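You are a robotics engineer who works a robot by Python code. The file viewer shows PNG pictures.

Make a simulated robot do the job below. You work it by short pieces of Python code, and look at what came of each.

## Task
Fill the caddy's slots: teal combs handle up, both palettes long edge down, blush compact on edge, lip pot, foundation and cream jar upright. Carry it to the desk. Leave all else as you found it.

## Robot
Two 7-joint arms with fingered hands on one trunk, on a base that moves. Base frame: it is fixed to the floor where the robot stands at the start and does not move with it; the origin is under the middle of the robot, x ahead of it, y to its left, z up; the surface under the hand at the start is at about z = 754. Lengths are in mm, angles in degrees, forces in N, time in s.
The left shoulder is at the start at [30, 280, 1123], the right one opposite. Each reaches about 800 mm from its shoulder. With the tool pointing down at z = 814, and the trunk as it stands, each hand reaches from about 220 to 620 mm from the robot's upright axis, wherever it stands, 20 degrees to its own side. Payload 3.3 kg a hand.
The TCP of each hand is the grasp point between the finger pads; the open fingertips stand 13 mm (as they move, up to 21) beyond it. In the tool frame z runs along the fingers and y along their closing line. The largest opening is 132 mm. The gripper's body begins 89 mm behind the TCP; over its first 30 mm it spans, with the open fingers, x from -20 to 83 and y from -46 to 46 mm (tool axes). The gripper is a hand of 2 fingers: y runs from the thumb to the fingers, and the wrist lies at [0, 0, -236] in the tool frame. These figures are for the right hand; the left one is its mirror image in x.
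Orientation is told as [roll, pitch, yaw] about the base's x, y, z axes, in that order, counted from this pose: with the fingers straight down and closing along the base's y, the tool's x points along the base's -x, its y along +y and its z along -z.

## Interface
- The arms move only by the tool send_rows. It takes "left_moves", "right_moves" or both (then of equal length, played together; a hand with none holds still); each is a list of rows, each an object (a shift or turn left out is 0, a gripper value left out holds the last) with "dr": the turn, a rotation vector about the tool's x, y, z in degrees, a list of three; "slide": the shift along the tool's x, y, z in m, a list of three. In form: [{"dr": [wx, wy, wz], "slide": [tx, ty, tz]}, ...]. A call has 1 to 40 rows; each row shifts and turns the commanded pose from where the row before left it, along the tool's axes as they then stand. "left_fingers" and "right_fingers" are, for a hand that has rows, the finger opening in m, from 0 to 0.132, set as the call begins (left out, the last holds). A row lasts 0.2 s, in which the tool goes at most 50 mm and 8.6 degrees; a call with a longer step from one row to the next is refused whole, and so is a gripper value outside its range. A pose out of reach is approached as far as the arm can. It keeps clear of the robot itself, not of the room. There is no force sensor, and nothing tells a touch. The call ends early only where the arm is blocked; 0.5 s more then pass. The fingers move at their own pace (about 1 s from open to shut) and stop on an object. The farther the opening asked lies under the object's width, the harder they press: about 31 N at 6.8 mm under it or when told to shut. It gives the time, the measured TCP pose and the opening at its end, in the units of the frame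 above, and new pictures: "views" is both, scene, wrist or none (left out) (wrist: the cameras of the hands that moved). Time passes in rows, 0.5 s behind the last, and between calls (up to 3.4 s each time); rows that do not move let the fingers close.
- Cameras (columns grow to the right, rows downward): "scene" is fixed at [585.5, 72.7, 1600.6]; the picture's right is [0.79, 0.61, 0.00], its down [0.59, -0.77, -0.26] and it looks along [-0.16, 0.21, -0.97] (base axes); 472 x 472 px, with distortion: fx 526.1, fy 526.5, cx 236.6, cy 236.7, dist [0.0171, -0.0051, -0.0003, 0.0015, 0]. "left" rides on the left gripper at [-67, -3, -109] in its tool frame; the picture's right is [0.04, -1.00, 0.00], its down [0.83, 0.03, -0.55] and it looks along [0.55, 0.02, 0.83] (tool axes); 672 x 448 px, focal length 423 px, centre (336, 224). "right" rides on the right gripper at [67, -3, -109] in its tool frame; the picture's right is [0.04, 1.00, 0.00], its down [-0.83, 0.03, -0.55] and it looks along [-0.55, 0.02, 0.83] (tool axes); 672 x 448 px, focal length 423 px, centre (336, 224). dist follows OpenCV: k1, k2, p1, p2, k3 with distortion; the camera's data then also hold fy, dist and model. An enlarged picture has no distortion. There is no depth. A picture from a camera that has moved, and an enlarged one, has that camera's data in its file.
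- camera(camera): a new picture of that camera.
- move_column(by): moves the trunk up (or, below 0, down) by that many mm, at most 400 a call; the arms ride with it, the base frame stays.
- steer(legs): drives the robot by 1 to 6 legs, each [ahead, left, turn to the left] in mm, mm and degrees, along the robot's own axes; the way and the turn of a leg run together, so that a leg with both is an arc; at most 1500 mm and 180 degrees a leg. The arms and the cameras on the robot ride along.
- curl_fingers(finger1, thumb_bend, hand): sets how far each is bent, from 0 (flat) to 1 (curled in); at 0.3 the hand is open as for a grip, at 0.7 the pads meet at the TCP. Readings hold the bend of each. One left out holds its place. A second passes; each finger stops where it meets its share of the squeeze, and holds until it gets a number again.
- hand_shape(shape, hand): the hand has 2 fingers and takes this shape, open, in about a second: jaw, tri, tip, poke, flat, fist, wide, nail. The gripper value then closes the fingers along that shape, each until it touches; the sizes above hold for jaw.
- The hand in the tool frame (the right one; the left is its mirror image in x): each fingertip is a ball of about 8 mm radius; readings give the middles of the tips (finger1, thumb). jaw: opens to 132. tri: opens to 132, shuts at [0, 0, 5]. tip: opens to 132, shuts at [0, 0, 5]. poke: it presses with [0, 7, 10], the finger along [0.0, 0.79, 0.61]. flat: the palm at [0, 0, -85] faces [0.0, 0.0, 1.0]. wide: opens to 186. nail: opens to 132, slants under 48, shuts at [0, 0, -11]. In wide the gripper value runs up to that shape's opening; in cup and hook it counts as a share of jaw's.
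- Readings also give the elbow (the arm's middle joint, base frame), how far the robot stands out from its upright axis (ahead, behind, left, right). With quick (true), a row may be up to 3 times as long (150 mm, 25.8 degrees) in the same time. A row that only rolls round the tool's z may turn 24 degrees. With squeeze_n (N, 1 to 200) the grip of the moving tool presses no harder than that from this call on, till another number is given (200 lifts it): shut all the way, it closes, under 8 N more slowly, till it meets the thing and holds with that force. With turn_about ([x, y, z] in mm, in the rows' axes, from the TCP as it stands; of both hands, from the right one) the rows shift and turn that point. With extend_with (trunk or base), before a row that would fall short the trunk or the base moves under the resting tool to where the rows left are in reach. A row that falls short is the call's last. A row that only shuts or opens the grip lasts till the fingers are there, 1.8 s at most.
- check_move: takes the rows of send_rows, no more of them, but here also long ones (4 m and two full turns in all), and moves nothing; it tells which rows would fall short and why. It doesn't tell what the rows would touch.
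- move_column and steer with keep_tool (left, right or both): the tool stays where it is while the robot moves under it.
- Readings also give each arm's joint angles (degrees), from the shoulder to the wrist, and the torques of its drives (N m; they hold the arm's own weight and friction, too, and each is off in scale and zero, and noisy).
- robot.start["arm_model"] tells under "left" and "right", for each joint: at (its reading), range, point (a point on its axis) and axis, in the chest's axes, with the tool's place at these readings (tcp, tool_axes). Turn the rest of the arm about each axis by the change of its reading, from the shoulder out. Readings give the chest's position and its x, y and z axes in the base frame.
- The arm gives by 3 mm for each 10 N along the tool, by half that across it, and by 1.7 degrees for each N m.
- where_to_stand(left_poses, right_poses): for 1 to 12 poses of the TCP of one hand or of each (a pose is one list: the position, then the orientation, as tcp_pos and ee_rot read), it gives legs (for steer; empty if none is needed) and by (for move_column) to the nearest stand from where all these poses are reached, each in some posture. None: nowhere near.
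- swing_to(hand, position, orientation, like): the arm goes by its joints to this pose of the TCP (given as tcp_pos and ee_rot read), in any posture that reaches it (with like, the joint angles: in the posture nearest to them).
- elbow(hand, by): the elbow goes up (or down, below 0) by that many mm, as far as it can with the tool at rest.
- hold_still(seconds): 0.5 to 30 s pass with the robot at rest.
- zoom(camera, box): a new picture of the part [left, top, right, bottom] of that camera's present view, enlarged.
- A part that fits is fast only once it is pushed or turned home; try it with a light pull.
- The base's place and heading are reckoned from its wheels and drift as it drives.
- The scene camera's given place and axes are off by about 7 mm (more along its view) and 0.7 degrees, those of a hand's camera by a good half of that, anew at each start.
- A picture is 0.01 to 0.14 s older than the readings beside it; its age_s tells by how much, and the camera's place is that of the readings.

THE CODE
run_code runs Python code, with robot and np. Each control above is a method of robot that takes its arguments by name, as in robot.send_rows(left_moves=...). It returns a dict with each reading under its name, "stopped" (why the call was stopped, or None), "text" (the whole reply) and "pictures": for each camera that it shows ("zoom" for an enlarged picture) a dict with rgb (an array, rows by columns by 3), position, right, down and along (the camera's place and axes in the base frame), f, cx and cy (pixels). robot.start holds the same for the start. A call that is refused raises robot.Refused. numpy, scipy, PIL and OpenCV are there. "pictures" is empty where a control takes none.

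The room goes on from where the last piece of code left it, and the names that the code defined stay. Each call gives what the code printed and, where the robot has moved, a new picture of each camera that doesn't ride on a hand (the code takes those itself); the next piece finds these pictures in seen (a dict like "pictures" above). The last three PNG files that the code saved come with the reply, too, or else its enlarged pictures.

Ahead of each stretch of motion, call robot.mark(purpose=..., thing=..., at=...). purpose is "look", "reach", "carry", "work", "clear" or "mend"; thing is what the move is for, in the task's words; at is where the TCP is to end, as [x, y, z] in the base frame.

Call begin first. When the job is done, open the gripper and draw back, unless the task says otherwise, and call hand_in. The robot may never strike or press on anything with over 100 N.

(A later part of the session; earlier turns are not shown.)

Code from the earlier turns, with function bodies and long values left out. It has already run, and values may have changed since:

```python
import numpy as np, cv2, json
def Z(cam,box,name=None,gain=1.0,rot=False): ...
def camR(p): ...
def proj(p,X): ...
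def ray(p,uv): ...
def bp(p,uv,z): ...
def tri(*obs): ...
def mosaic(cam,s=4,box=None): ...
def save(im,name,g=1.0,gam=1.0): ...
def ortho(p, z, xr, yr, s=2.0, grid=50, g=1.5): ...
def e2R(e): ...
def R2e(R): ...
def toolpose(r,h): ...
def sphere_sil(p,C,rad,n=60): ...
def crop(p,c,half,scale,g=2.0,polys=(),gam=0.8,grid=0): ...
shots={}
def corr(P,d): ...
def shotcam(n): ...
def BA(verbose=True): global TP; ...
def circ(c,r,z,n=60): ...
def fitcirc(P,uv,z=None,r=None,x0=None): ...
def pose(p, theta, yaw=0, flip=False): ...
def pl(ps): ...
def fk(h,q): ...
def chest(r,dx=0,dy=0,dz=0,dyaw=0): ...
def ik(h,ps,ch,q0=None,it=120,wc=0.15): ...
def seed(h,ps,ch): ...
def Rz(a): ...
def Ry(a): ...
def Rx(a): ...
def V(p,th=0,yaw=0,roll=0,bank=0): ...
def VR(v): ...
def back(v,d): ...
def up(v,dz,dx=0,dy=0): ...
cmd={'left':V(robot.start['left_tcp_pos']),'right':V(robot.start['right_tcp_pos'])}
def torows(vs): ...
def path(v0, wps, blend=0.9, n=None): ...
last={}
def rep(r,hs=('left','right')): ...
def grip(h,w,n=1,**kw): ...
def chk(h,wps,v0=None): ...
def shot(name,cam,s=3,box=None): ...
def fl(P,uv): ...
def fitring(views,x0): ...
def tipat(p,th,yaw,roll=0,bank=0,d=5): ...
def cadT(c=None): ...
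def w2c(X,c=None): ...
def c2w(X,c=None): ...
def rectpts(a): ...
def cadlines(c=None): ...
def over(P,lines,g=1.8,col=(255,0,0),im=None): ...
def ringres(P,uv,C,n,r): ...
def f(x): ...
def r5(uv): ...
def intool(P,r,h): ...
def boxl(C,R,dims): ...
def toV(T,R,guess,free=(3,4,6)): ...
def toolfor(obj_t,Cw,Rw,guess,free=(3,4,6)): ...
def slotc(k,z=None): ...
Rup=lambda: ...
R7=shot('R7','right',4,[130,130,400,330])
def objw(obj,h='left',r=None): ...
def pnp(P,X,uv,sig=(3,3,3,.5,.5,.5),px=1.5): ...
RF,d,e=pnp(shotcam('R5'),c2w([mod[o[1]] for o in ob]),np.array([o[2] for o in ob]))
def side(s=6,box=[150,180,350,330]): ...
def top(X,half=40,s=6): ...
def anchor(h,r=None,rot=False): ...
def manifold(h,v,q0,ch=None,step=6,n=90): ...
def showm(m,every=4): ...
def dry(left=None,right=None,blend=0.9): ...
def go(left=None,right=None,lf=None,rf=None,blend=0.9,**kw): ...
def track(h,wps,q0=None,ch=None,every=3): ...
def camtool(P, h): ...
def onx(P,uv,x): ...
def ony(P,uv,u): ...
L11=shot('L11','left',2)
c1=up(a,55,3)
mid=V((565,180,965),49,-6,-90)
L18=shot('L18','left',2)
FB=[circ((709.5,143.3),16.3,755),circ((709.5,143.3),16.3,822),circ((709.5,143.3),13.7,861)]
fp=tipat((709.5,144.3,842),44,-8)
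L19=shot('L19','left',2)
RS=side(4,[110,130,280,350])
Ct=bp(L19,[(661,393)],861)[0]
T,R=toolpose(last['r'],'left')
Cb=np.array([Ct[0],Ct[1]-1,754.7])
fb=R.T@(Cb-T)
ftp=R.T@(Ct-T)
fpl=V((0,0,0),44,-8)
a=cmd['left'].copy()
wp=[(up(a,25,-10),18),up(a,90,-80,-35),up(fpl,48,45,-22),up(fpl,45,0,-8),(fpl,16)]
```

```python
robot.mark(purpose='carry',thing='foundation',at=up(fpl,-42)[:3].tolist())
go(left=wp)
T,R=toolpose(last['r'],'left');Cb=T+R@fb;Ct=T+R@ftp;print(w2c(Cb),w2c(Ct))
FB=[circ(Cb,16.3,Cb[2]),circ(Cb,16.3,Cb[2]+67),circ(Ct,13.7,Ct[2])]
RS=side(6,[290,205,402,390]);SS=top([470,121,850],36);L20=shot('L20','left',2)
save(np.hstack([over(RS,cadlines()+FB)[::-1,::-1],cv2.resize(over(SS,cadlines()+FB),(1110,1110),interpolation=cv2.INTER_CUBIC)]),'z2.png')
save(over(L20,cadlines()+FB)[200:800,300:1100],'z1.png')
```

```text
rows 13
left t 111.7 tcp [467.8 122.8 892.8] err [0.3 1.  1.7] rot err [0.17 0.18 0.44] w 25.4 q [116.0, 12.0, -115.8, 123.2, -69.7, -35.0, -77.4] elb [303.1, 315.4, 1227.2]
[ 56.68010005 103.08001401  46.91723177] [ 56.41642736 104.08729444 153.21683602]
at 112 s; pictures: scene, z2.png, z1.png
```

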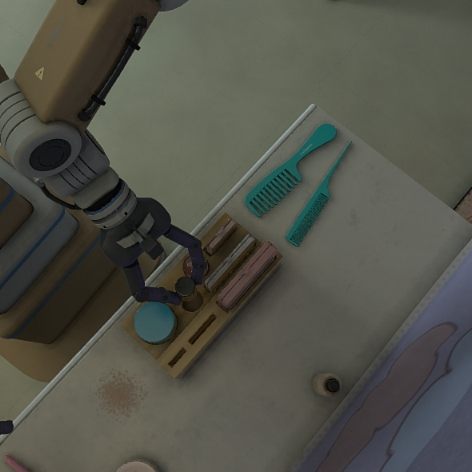

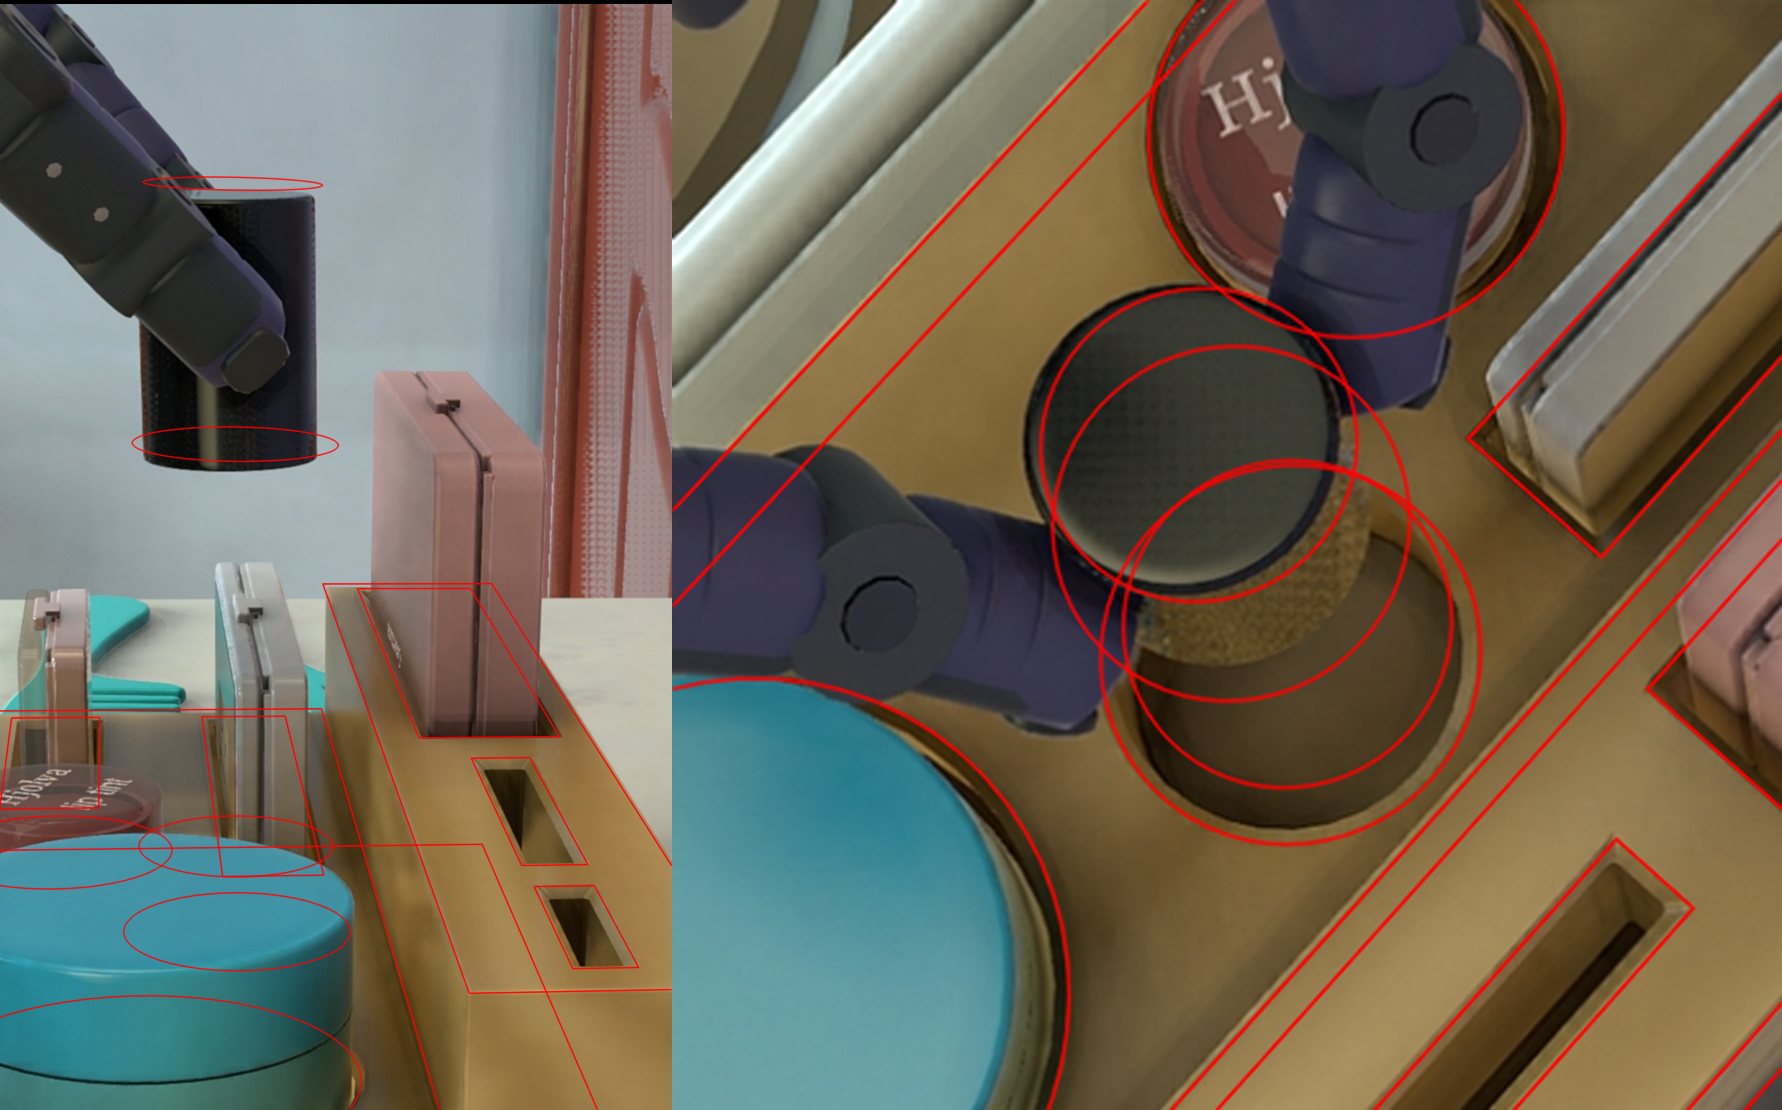

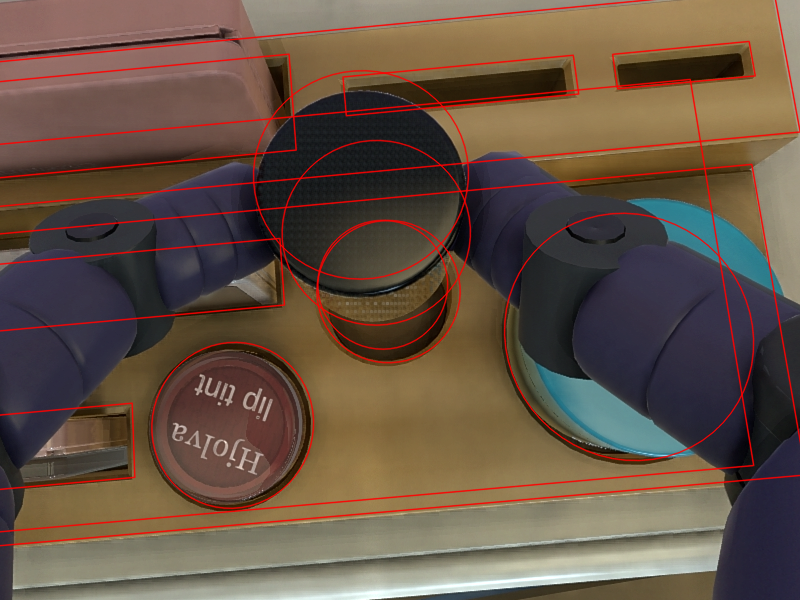

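```python
SS=top([710,143,810],30)
RS=side(6,[110,200,222,350])
FB0=[circ((709.5,143.3),16.3,755),circ((709.5,143.3),16.3,815)]
save(np.hstack([over(RS,[])[::-1,::-1],cv2.resize(over(SS,FB0,2.2),(900,900),interpolation=cv2.INTER_CUBIC)]),'z2.png')
```

```text
at 112 s; pictures: z2.png
```

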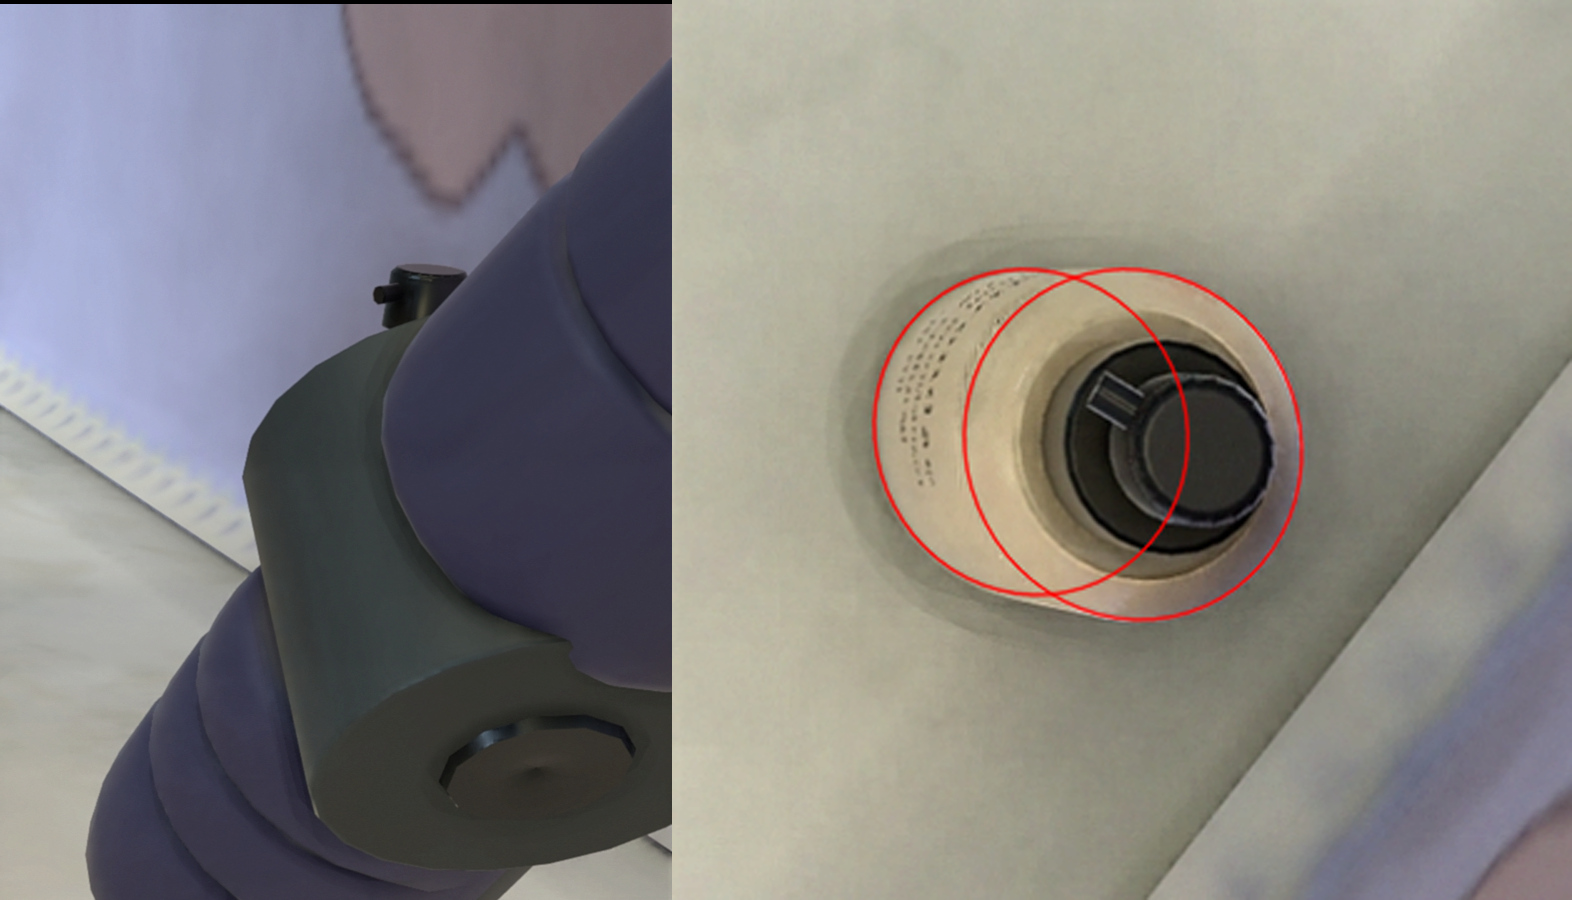

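```python
seat=fp.copy()
hv=up(seat,42,-1.0,0)
a=cmd['left'].copy()
robot.mark(purpose='mend',thing='foundation cap',at=seat[:3].tolist())
go(left=[V((560,118,908),44,-8),up(hv,14,-25,-3),(hv,16)])
T,R=toolpose(last['r'],'left');Ct=T+R@ftp;print(Ct)
CP=[circ(Ct,13.5,Ct[2]),circ(Ct,13.5,Ct[2]-40.5),circ((709.5,143.3),6.5,855),circ((709.5,143.3),16.3,755),circ((709.5,143.3),16.3,815)]
SS=top([710,143,850],30);RS=side(6,[110,240,222,390]);L21=shot('L21','left',2)
save(np.hstack([over(RS,CP)[::-1,::-1],cv2.resize(over(SS,CP,2.2),(900,900),interpolation=cv2.INTER_CUBIC)]),'z2.png')
save(over(L21,CP,2.2)[200:700,400:950],'z1.png')
```

```text
rows 9
left t 114.4 tcp [705.4 145.4 889.1] err [0.3 0.6 1.5] rot err [0.17 0.18 0.44] w 25.4 q [101.8, 3.4, -121.8, 46.9, -39.0, -2.4, -134.6] elb [319.8, 271.1, 1156.6]
[708.26639192 145.91147487 904.20486108]
at 114 s; pictures: scene, z2.png, z1.png
```

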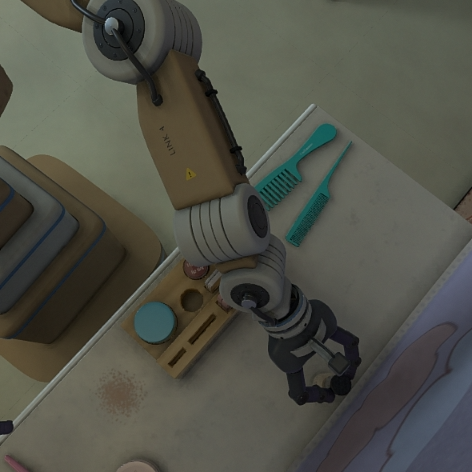

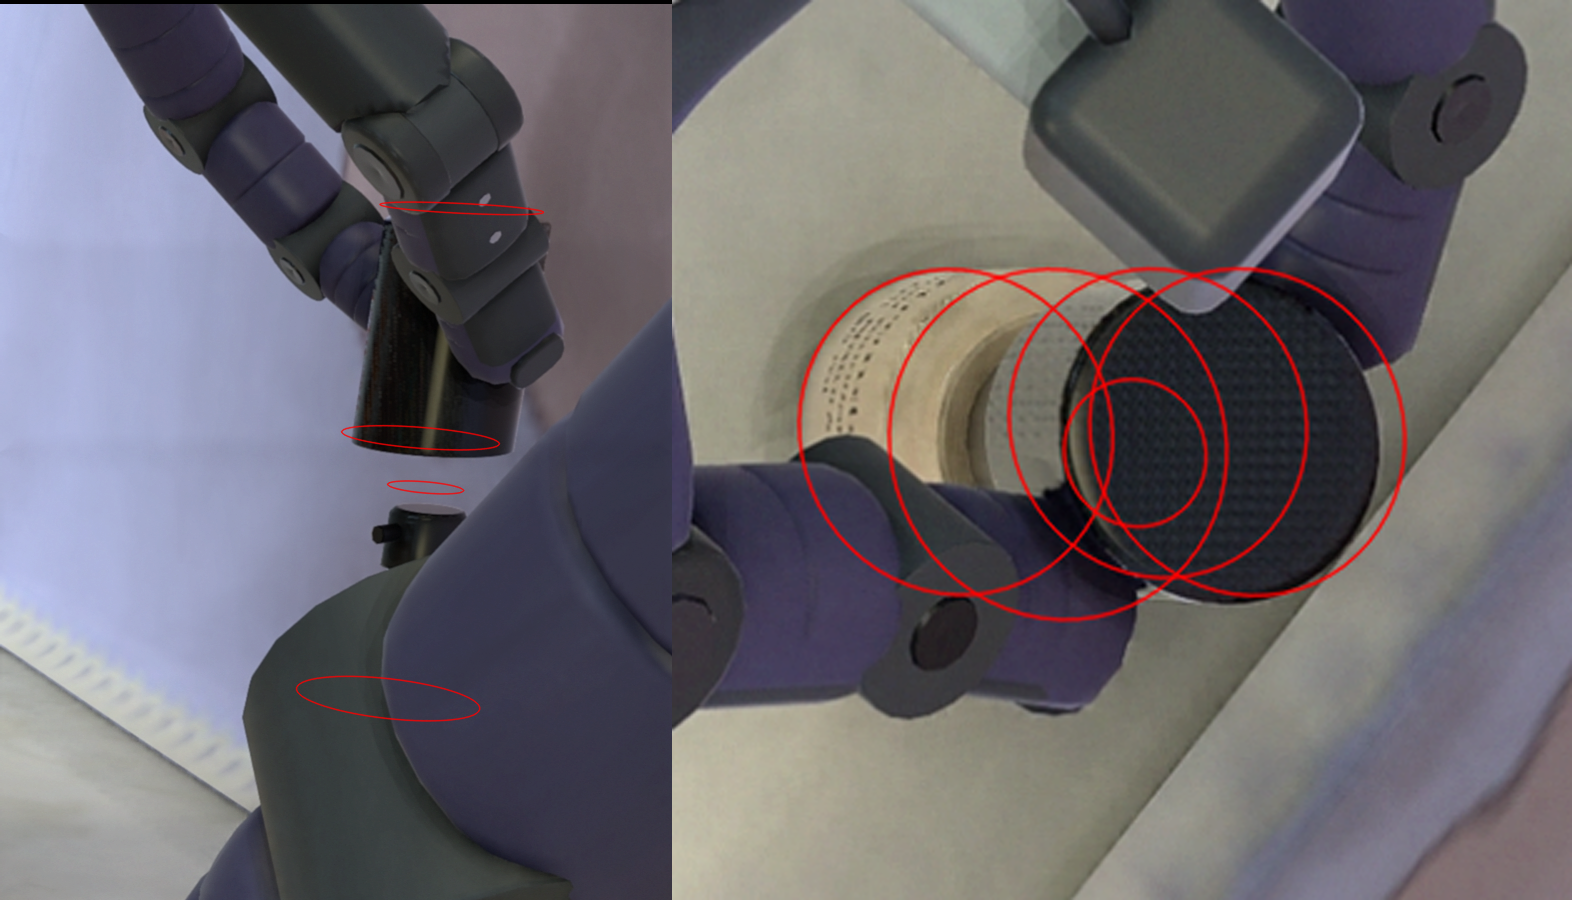

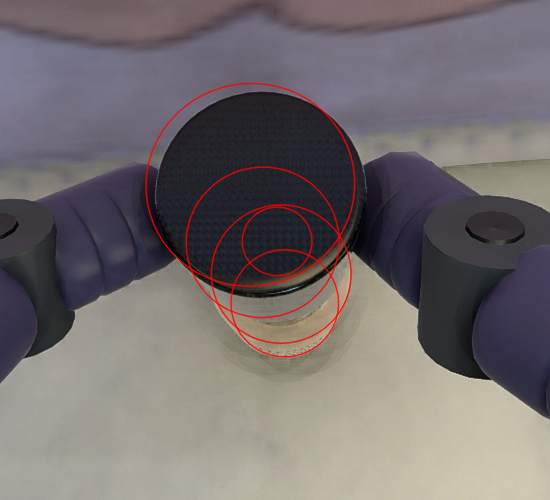

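```python
a=cmd['left'].copy()
go(left=[(up(a,-8,0,-0.8),7),(up(a,-22,0,-0.8),6),(up(a,-30,0.8,-0.8),6),(up(a,-42,0.8,-0.8),5)],blend=0.5)
SS=top([710,143,850],30);RS=side(6,[110,240,222,390]);L22=shot('L22','left',2)
CP=[circ((709.5,143.3),13.5,861),circ((709.5,143.3),16.3,755),circ((709.5,143.3),16.3,815)]
save(np.hstack([over(RS,CP)[::-1,::-1],cv2.resize(over(SS,CP,2.2),(900,900),interpolation=cv2.INTER_CUBIC)]),'z2.png')
save(np.hstack([over(L19,[],2.2)[200:700,400:950],over(L22,[],2.2)[200:700,400:950]]),'z1.png');print(last['r']['left_joint torques'],shots['L19']['r']['left_joint torques'])
```

```text
rows 9
left t 116.8 tcp [705.3 145.3 846.5] err [-0.6  1.3  0.9] rot err [0.17 0.18 0.44] w 25.4 q [96.2, 2.0, -123.5, 43.0, -34.7, -3.5, -135.6] elb [324.4, 270.4, 1127.1]
[16.22, 0.14, 4.34, -2.1, 0.76, -0.23, -0.05] [15.88, 0.08, 4.36, -2.49, 0.79, -0.18, -0.08]
at 117 s; pictures: scene, z2.png, z1.png
```

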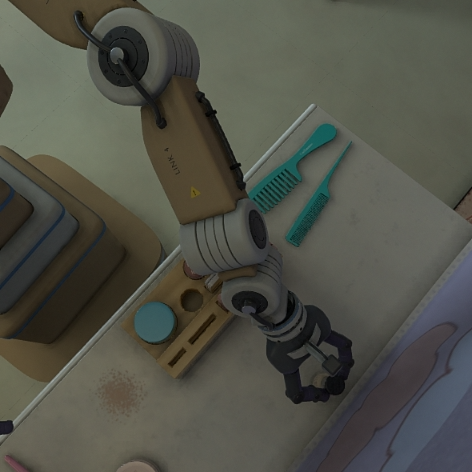

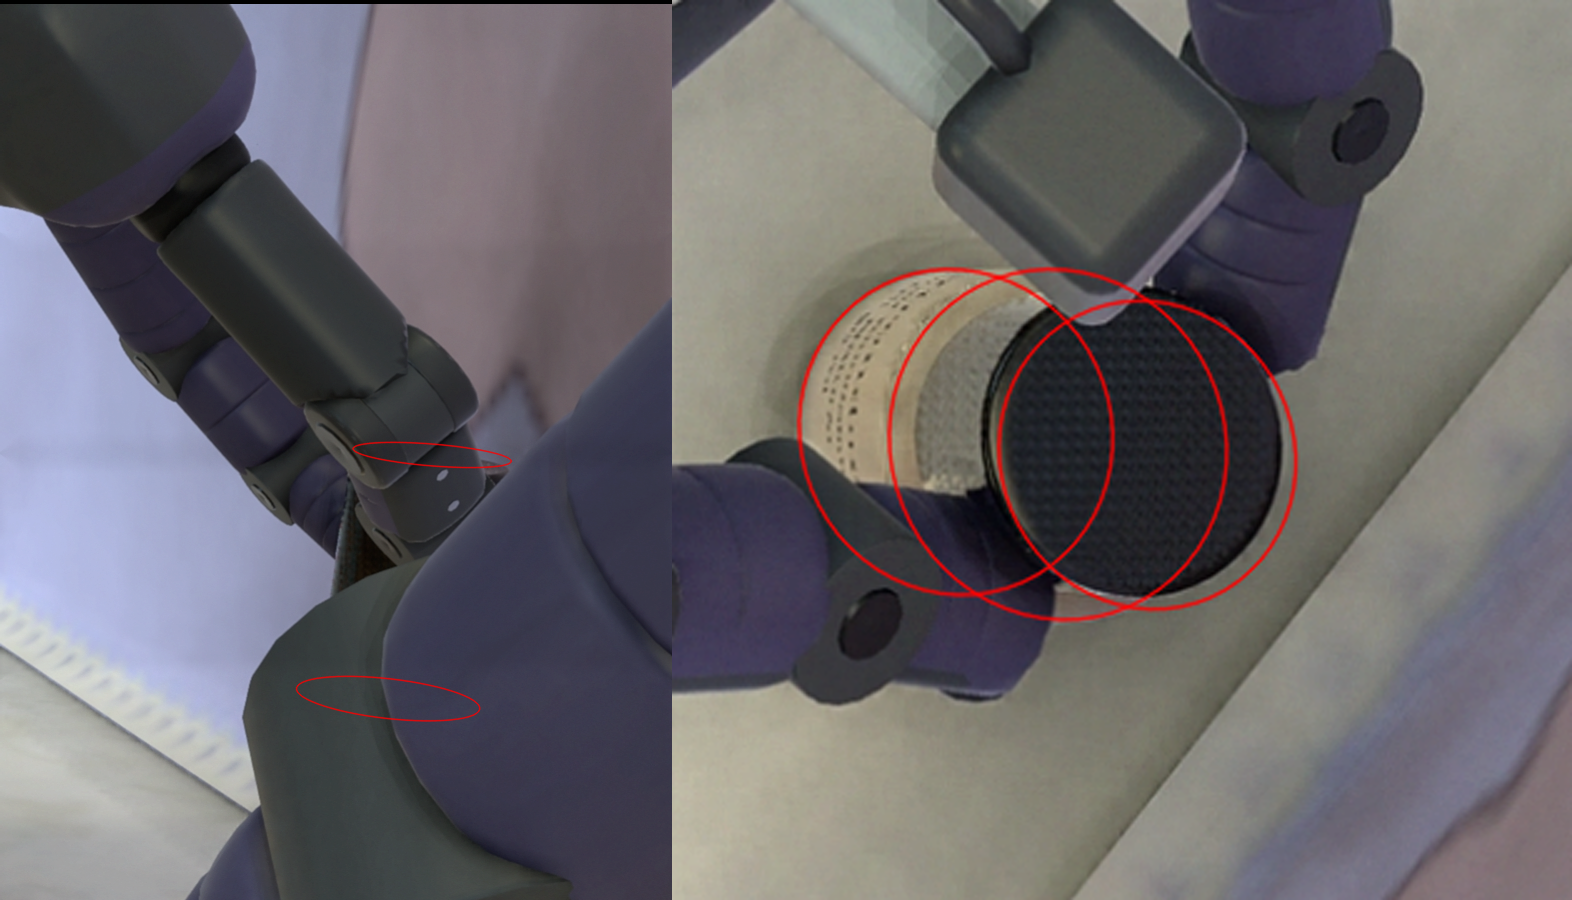

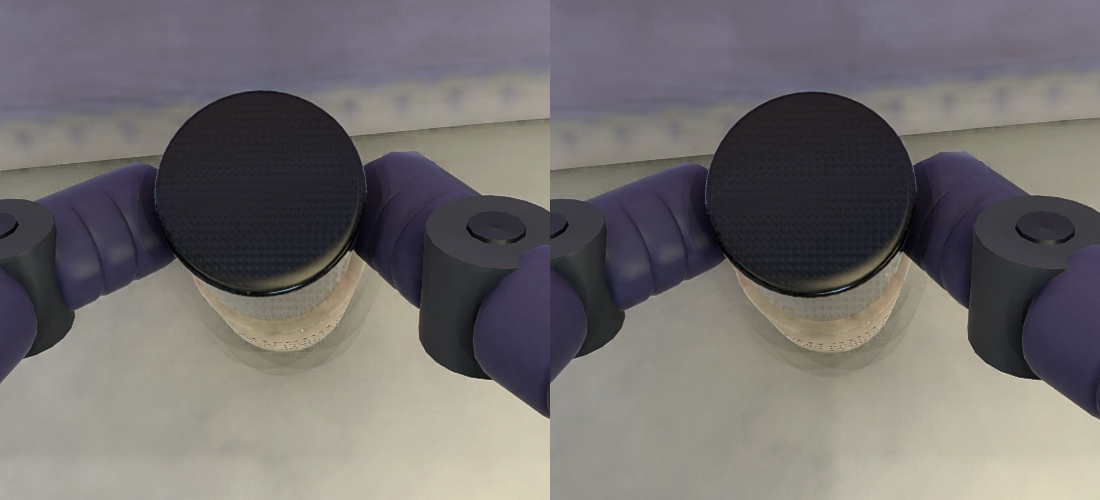

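```python
a=cmd['left'].copy()
r=go(left=[(up(a,-2.2,0.3,-0.3),3)],blend=0.3);print(r['left_joint torques'])
grip('left',46,n=2)
L23=shot('L23','left',2)
fp2=tipat((709.8,143.3,811),44,-8)
robot.mark(purpose='reach',thing='foundation',at=fp2[:3].tolist())
go(left=[(fp2,12)],blend=0.5)
L24=shot('L24','left',2);RS=side(6,[110,200,222,350]);SS=top([710,143,850],30)
save(np.hstack([over(L23,[],2.2)[150:750,350:1000],over(L24,CP,2.2)[150:750,350:1000]]),'z1.png')
save(np.hstack([over(RS,CP)[::-1,::-1],cv2.resize(over(SS,CP,2.2),(900,900),interpolation=cv2.INTER_CUBIC)]),'z2.png')
```

```text
rows 2
left t 117.3 tcp [706.6 144.3 844.6] err [0.4 0.6 1.2] rot err [0.17 0.18 0.44] w 24.8 q [96.1, 1.9, -123.5, 43.1, -34.7, -3.8, -135.5] elb [321.2, 264.8, 1127.0]
[14.34, -0.24, 4.07, -1.77, 0.58, -0.02, -0.01]
left t 118.6 tcp [705.9 143.7 844.6] err [-0.3  0.   1.2] rot err [0.18 0.28 0.44] w 46.7 q [96.0, 1.9, -123.5, 43.1, -34.7, -3.7, -135.5] elb [321.2, 264.8, 1127.0]
[[-0.8, 31.6, 4.7], [-0.5, -32.1, 4.5]] [0.56, 0.56]
rows 4
left t 119.8 tcp [705.9 145.2 816.4] err [-0.5  1.4  1.8] rot err [0.18 0.28 0.44] w 46.4 q [91.8, 0.5, -124.9, 38.8, -31.6, -3.4, -136.5] elb [321.6, 260.9, 1102.8]
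at 120 s; pictures: scene, z1.png, z2.png
```

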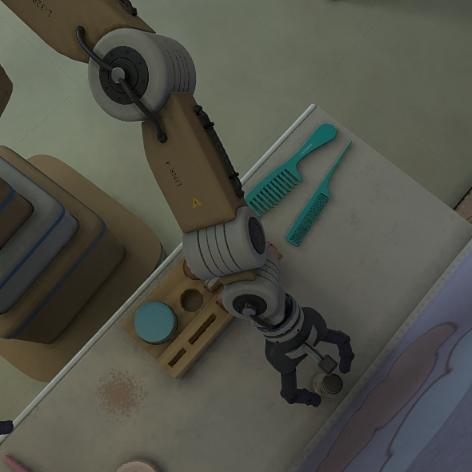

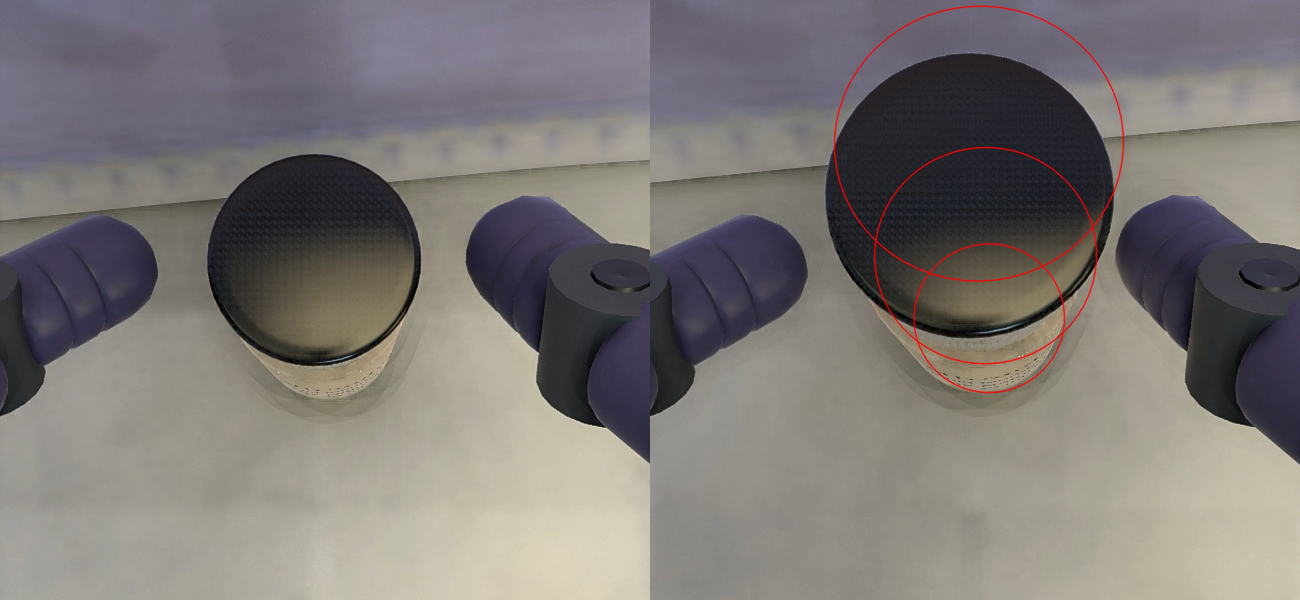

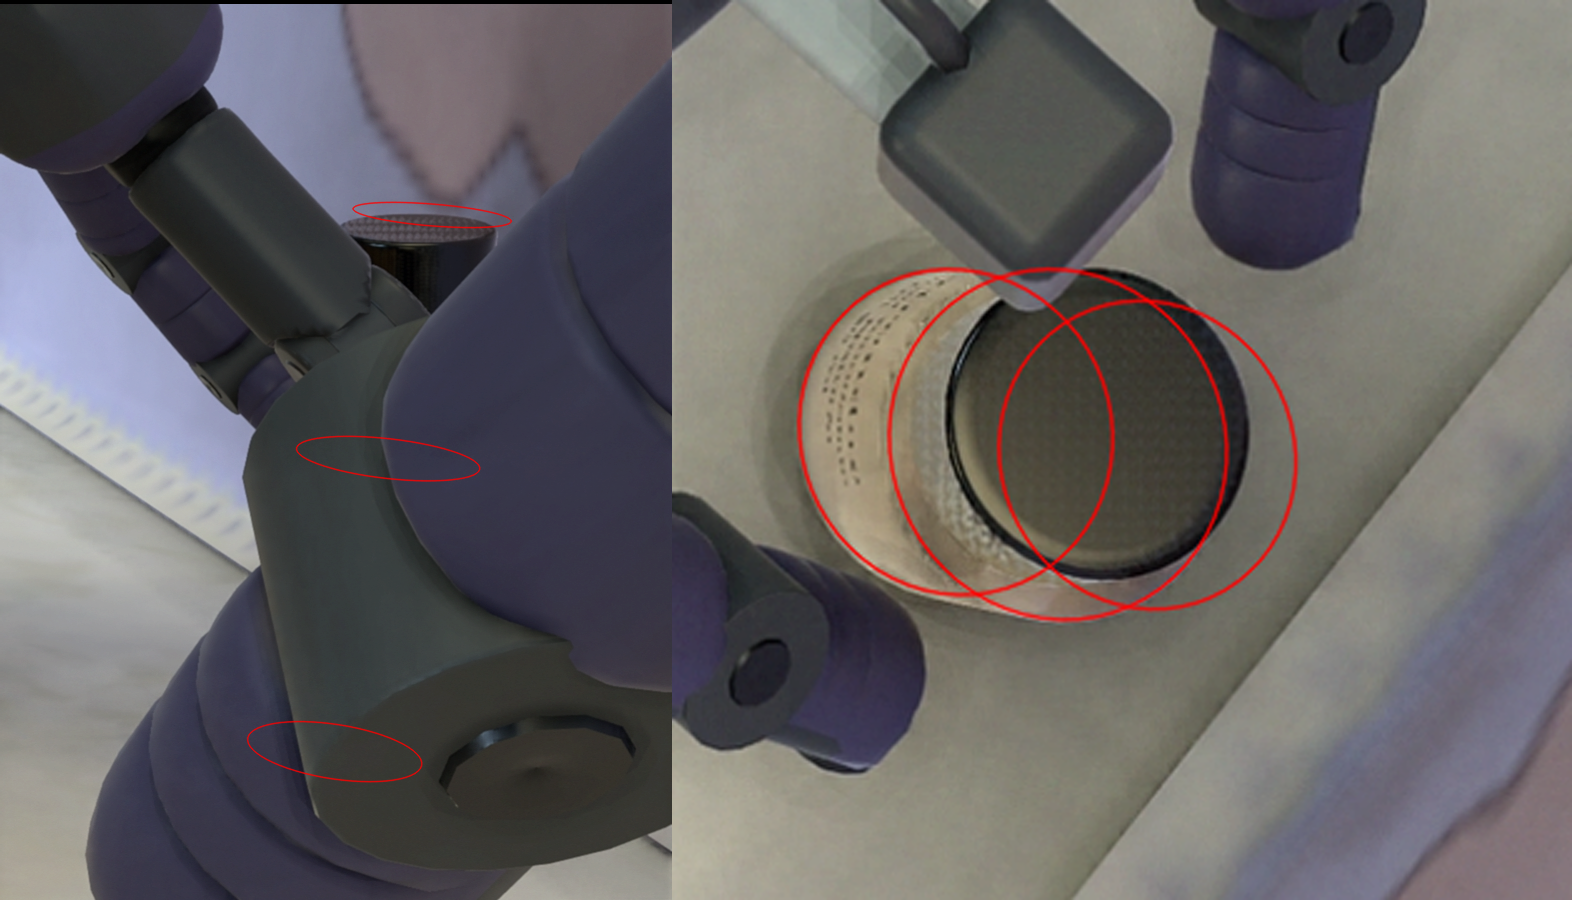

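```python
R7f=dict(R7);R7f.update({k:RF[k] for k in('position','right','down','along')})
Sc=shotcam('S0')
def cr(P,X,half_mm,out=600,g=2.4,lines=(),flip=False):
    X=np.array(X,float);c=proj(P,X)[0];hp=half_mm*P['f']/((X-P['position'])@P['along'])
    im=crop(P,c,hp,out/2/hp,g,[proj(P,l) for l in lines]);im=cv2.resize(im,(out,out));return im[::-1,::-1] if flip else im
X=(709.5,143.3,845)
save(np.vstack([np.hstack([cr(R7f,X,30,lines=CP[:1],flip=True),cr(RS,X,30,lines=CP[:1],flip=True)]),np.hstack([cr(Sc,X,30,lines=CP[:1]),cr(SS,X,30,lines=CP[:1])])]),'z1.png')
R3c=shotcam('R3');R4c=shotcam('R4')
save(np.hstack([cr(R3c,(709.5,143.3,825),45,lines=[circ((709.5,143.3),13.5,861),circ((709.5,143.3),13.5,820)],flip=True),cr(L11,(709.5,143.3,815),30)]),'z2.png')
```

```text
at 120 s; pictures: z1.png, z2.png
```

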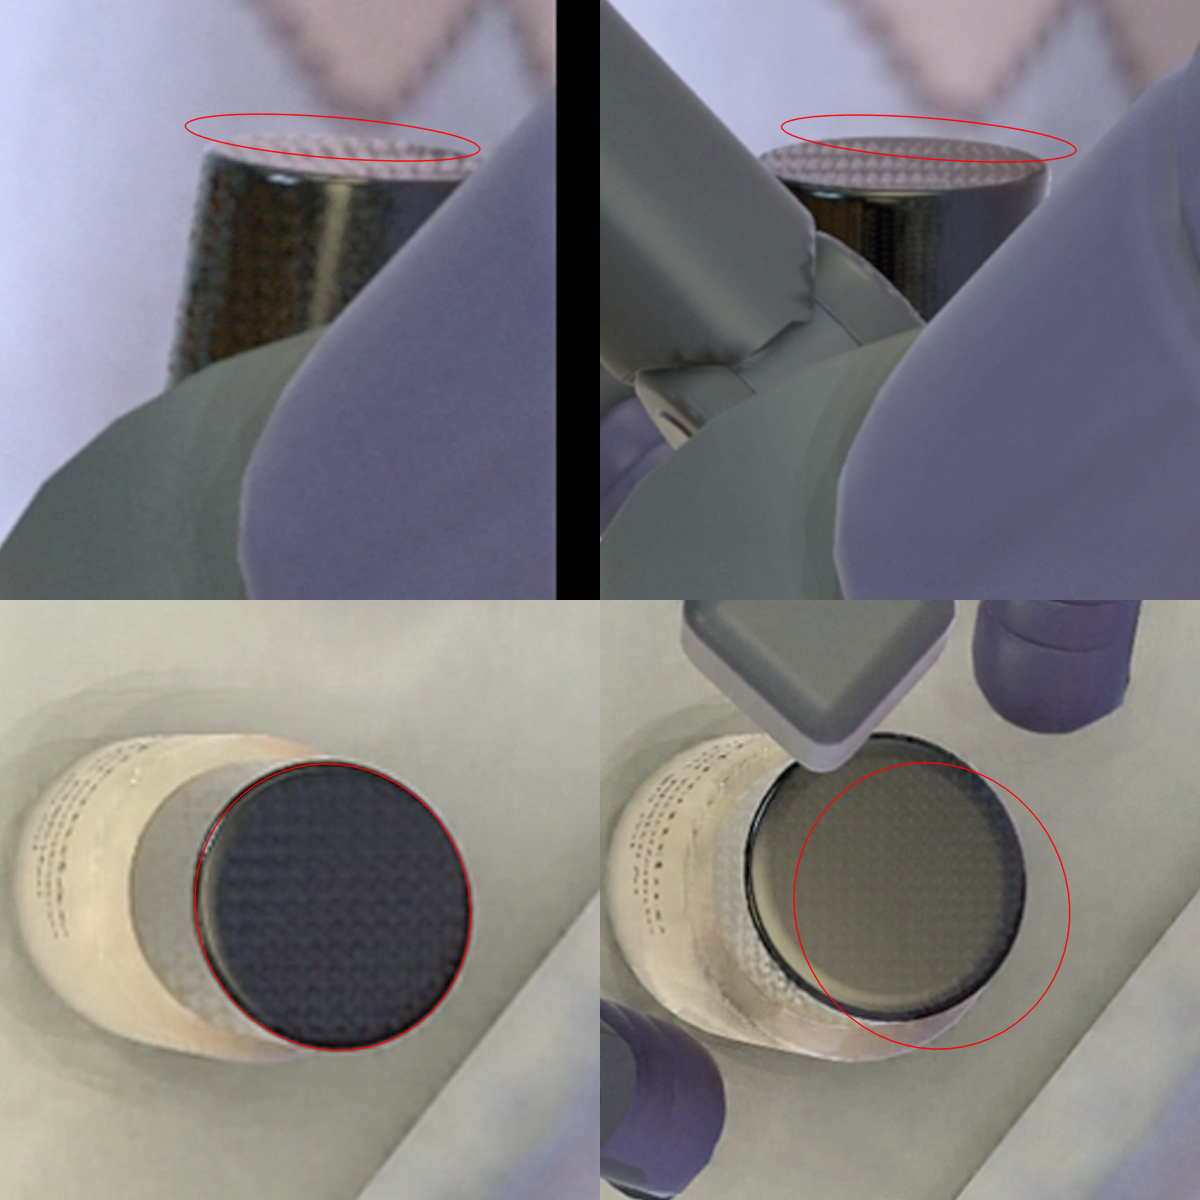

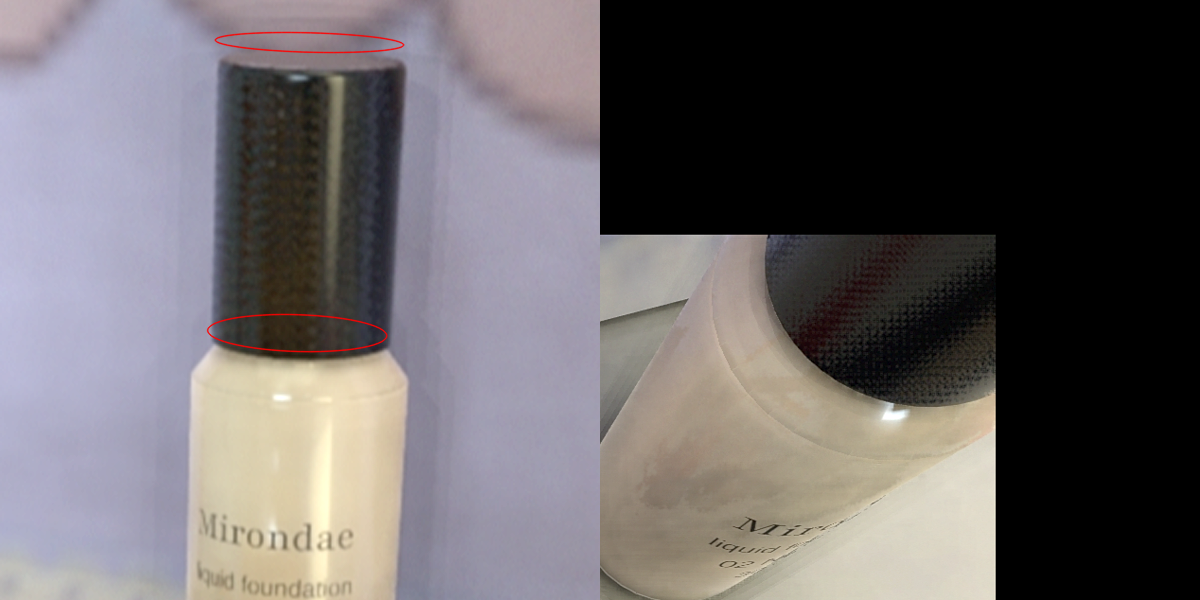

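```python
r=grip('left',0,n=4,squeeze_n=20)
L25=shot('L25','left',2);SS=top([710,143,850],30)
save(np.hstack([over(L25,CP,2.2)[100:700,350:1000],cv2.resize(over(SS,CP,2.2),(600,600),interpolation=cv2.INTER_CUBIC)]),'z1.png')
T,R=toolpose(r,'left');ft=np.array(r['left_fingertips']).mean(0);Cm=T+R@ft;print(Cm)
fb=R.T@(np.array([709.5,Cm[1]-0.5,754.7+1.5])-T);print(fb)
fpl=V((0,0,0),44,19);fpl[:3]=c2w((56.8,101.8,32.2+13))-VR(fpl)@fb;print(fpl)
a=cmd['left'].copy()
m1=up(a,90,-80,-35);m1[4]=0
m2=up(fpl,45,45,-20);m2[4]=12
wp=[(up(a,25,-6),14),(m1,34),(m2,34),(up(fpl,42,0,-6),28),(fpl,14)]
for v in path(a,wp): print(w2c(v[:3]+VR(v)@fb).round(0),end=' ')
print(dry(left=wp+[up(fpl,-38)]))
```

```text
left t 121.8 tcp [705.8 145.  816.3] err [-0.6  1.2  1.7] rot err [0.18 0.28 0.44] w 28.0 q [91.8, 0.5, -124.9, 38.8, -31.6, -3.4, -136.5] elb [321.6, 260.9, 1102.8]
[[-0.6, 23.0, 5.0], [-0.6, -19.8, 3.5]] [0.61, 0.62]
[709.35216641 146.14924682 813.6459756 ]
[38.9340652   0.97883191 45.92713769]
[467.50351556 118.80694839 859.97111741  44.          19.
   0.           0.        ]
[294. 144.  -0.] [293. 144.   4.] [290. 143.  14.] [280. 139.  31.] [260. 127.  50.] [237. 115.  71.] [211. 104.  86.] [180.  97.  90.] [147.  92.  90.] [114.  88.  90.] [85. 90. 89.] [64. 95. 84.] [57. 98. 74.] [ 57. 100.  60.] [ 57. 101.  49.] [ 57. 102.  45.] True
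at 122 s; pictures: scene, z1.png
```

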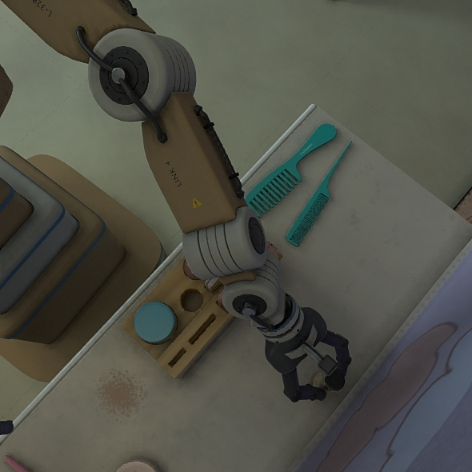

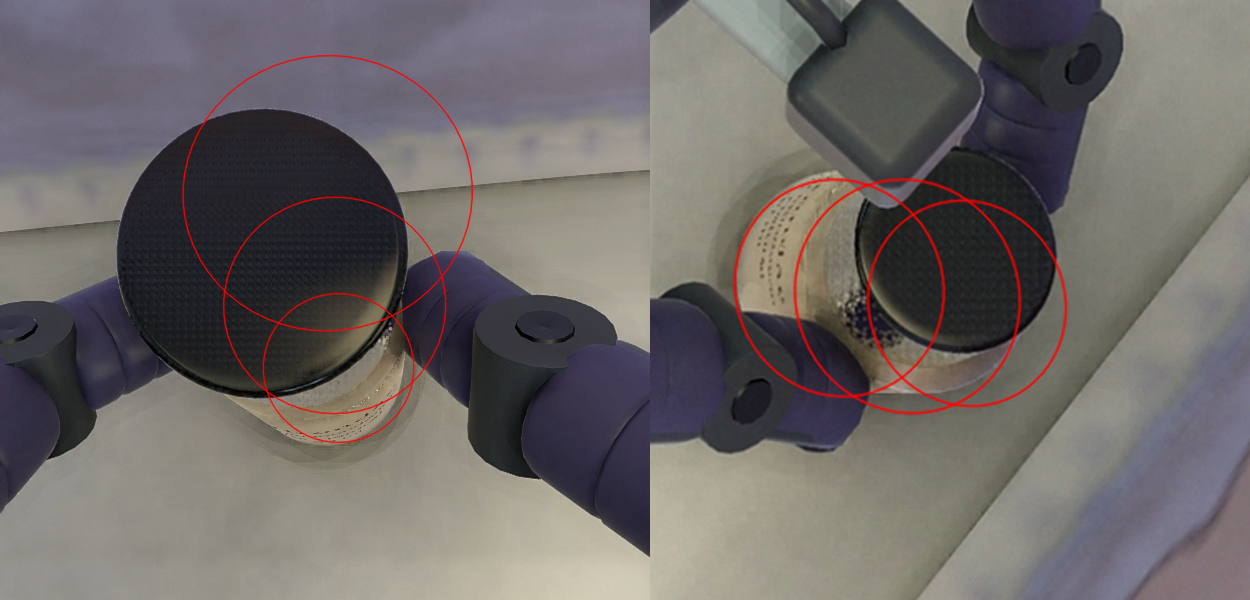

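```python
robot.mark(purpose='carry',thing='foundation',at=up(fpl,-37)[:3].tolist())
go(left=wp)
T,R=toolpose(last['r'],'left');Cb=T+R@fb;print(w2c(Cb))
FB=[circ(Cb,16.3,Cb[2]),circ(Cb,16.3,Cb[2]+58),circ(Cb,13.5,Cb[2]+103)]
RS=side(6,[290,205,402,390]);SS=top([470,121,850],36);L26=shot('L26','left',2)
save(np.hstack([over(RS,cadlines()+FB)[::-1,::-1],cv2.resize(over(SS,cadlines()+FB),(1110,1110),interpolation=cv2.INTER_CUBIC)]),'z2.png')
save(over(L26,cadlines()+FB)[150:750,300:1100],'z1.png')
```

```text
rows 15
left t 125.6 tcp [466.5 119.9 862.7] err [-1.   1.1  2.7] rot err [ 0.21  0.28 -0.12] w 27.5 q [118.6, -14.0, -126.5, 106.4, -74.8, -17.3, -42.1] elb [286.8, 188.8, 1229.1]
[ 55.40710164 102.99914513  47.92138603]
at 126 s; pictures: scene, z2.png, z1.png
```

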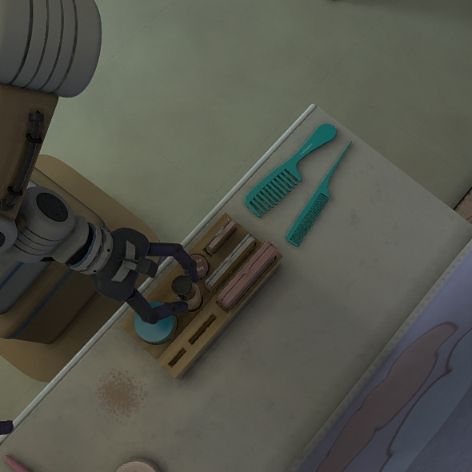

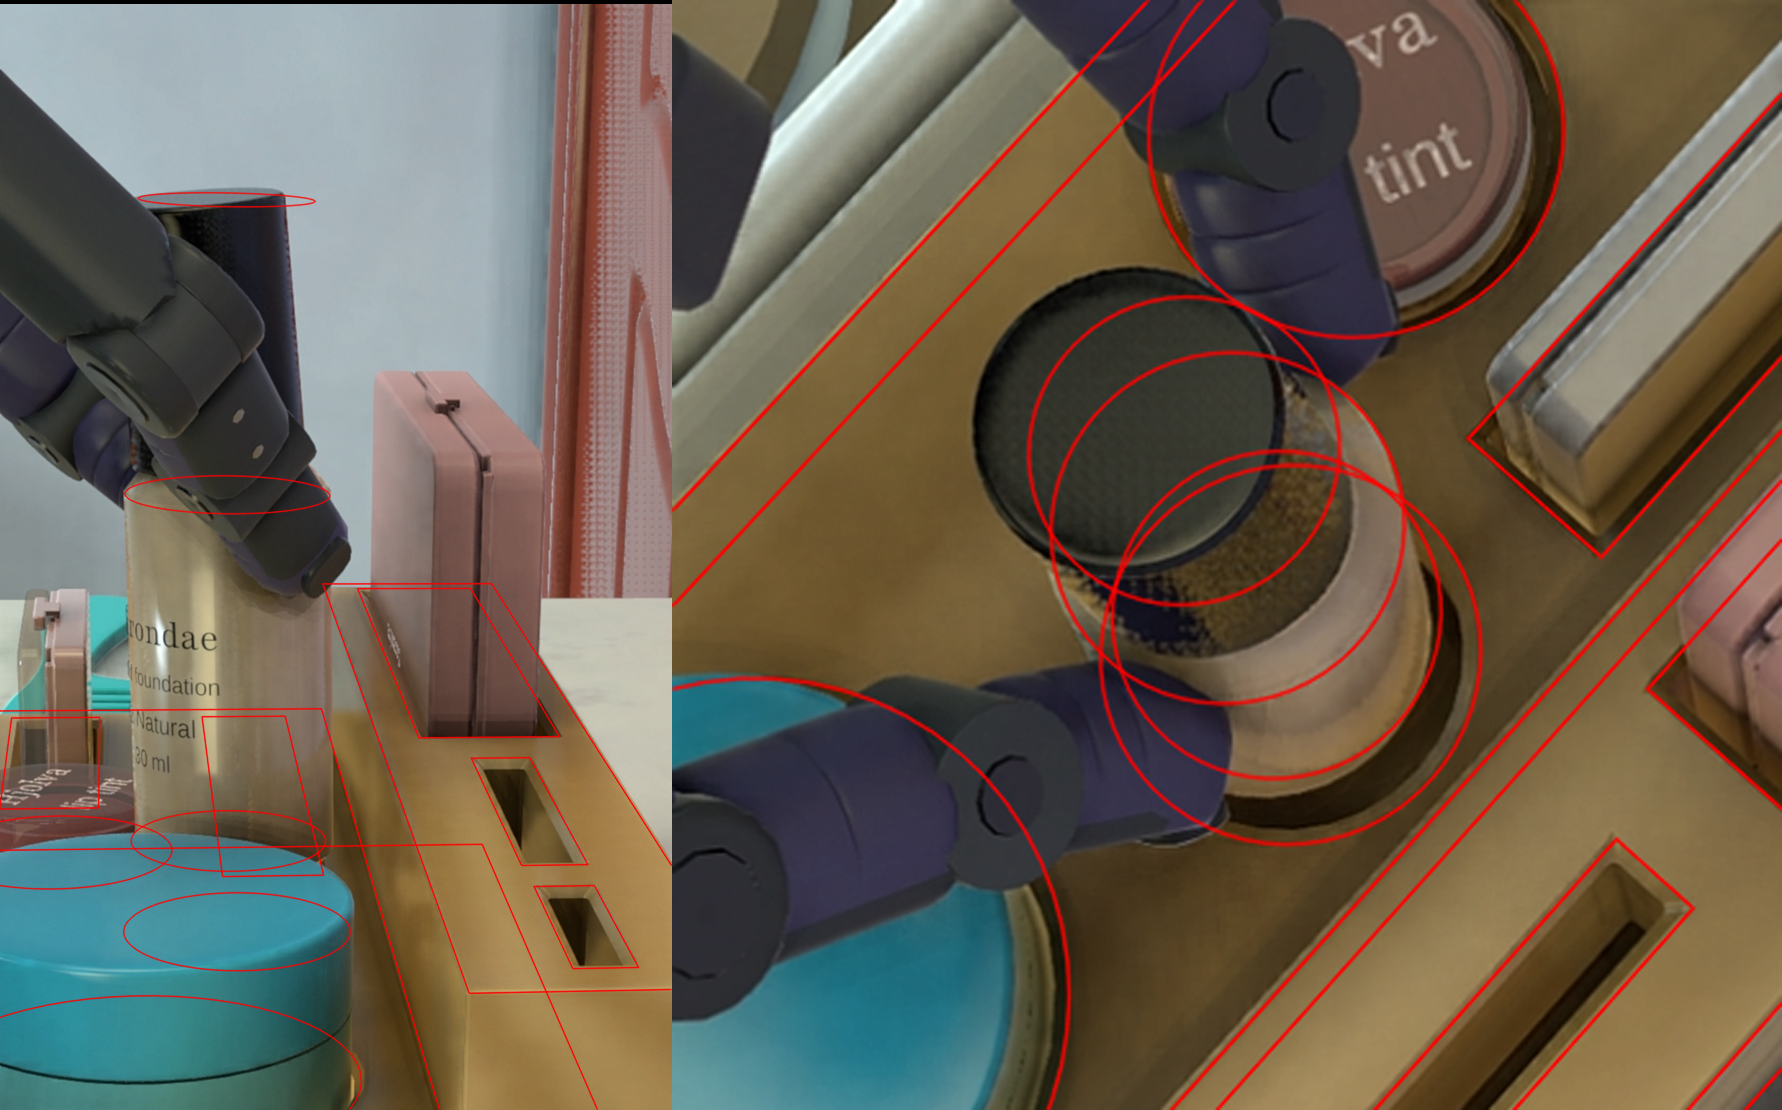

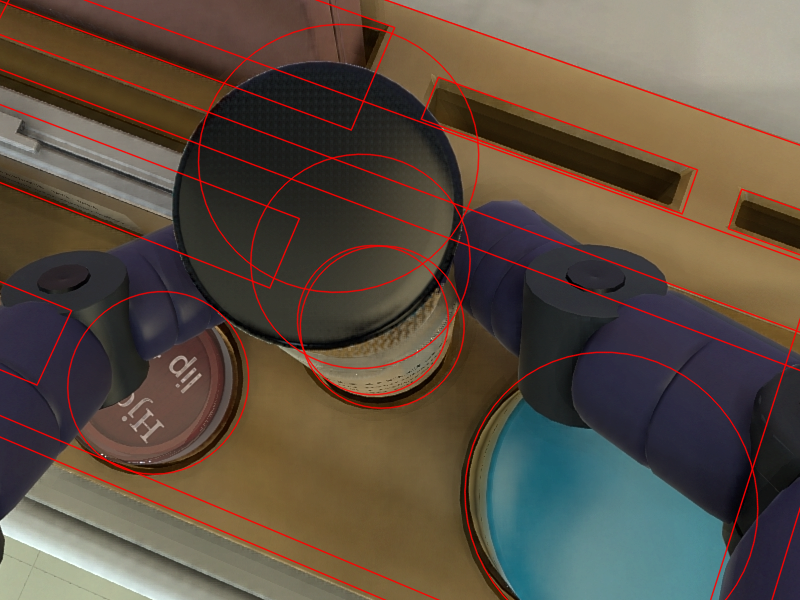

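```python
a=cmd['left'].copy()
go(left=[(up(a,-8,1.2,0.4),8),(up(a,-38,1.2,0.2),8)],blend=0.6)
RS=side(6,[290,205,402,390]);SS=top([470,121,830],36)
save(np.hstack([over(RS,[])[::-1,::-1],cv2.resize(over(SS,cadlines()),(1110,1110),interpolation=cv2.INTER_CUBIC)]),'z2.png')
```

```text
rows 6
left t 127.2 tcp [469.2 118.9 824.2] err [ 0.5 -0.1  2.2] rot err [ 0.07  0.02 -0.03] w 27.5 q [112.4, -16.1, -130.7, 102.6, -73.3, -21.7, -41.6] elb [297.3, 180.8, 1197.1]
at 127 s; pictures: scene, z2.png
```

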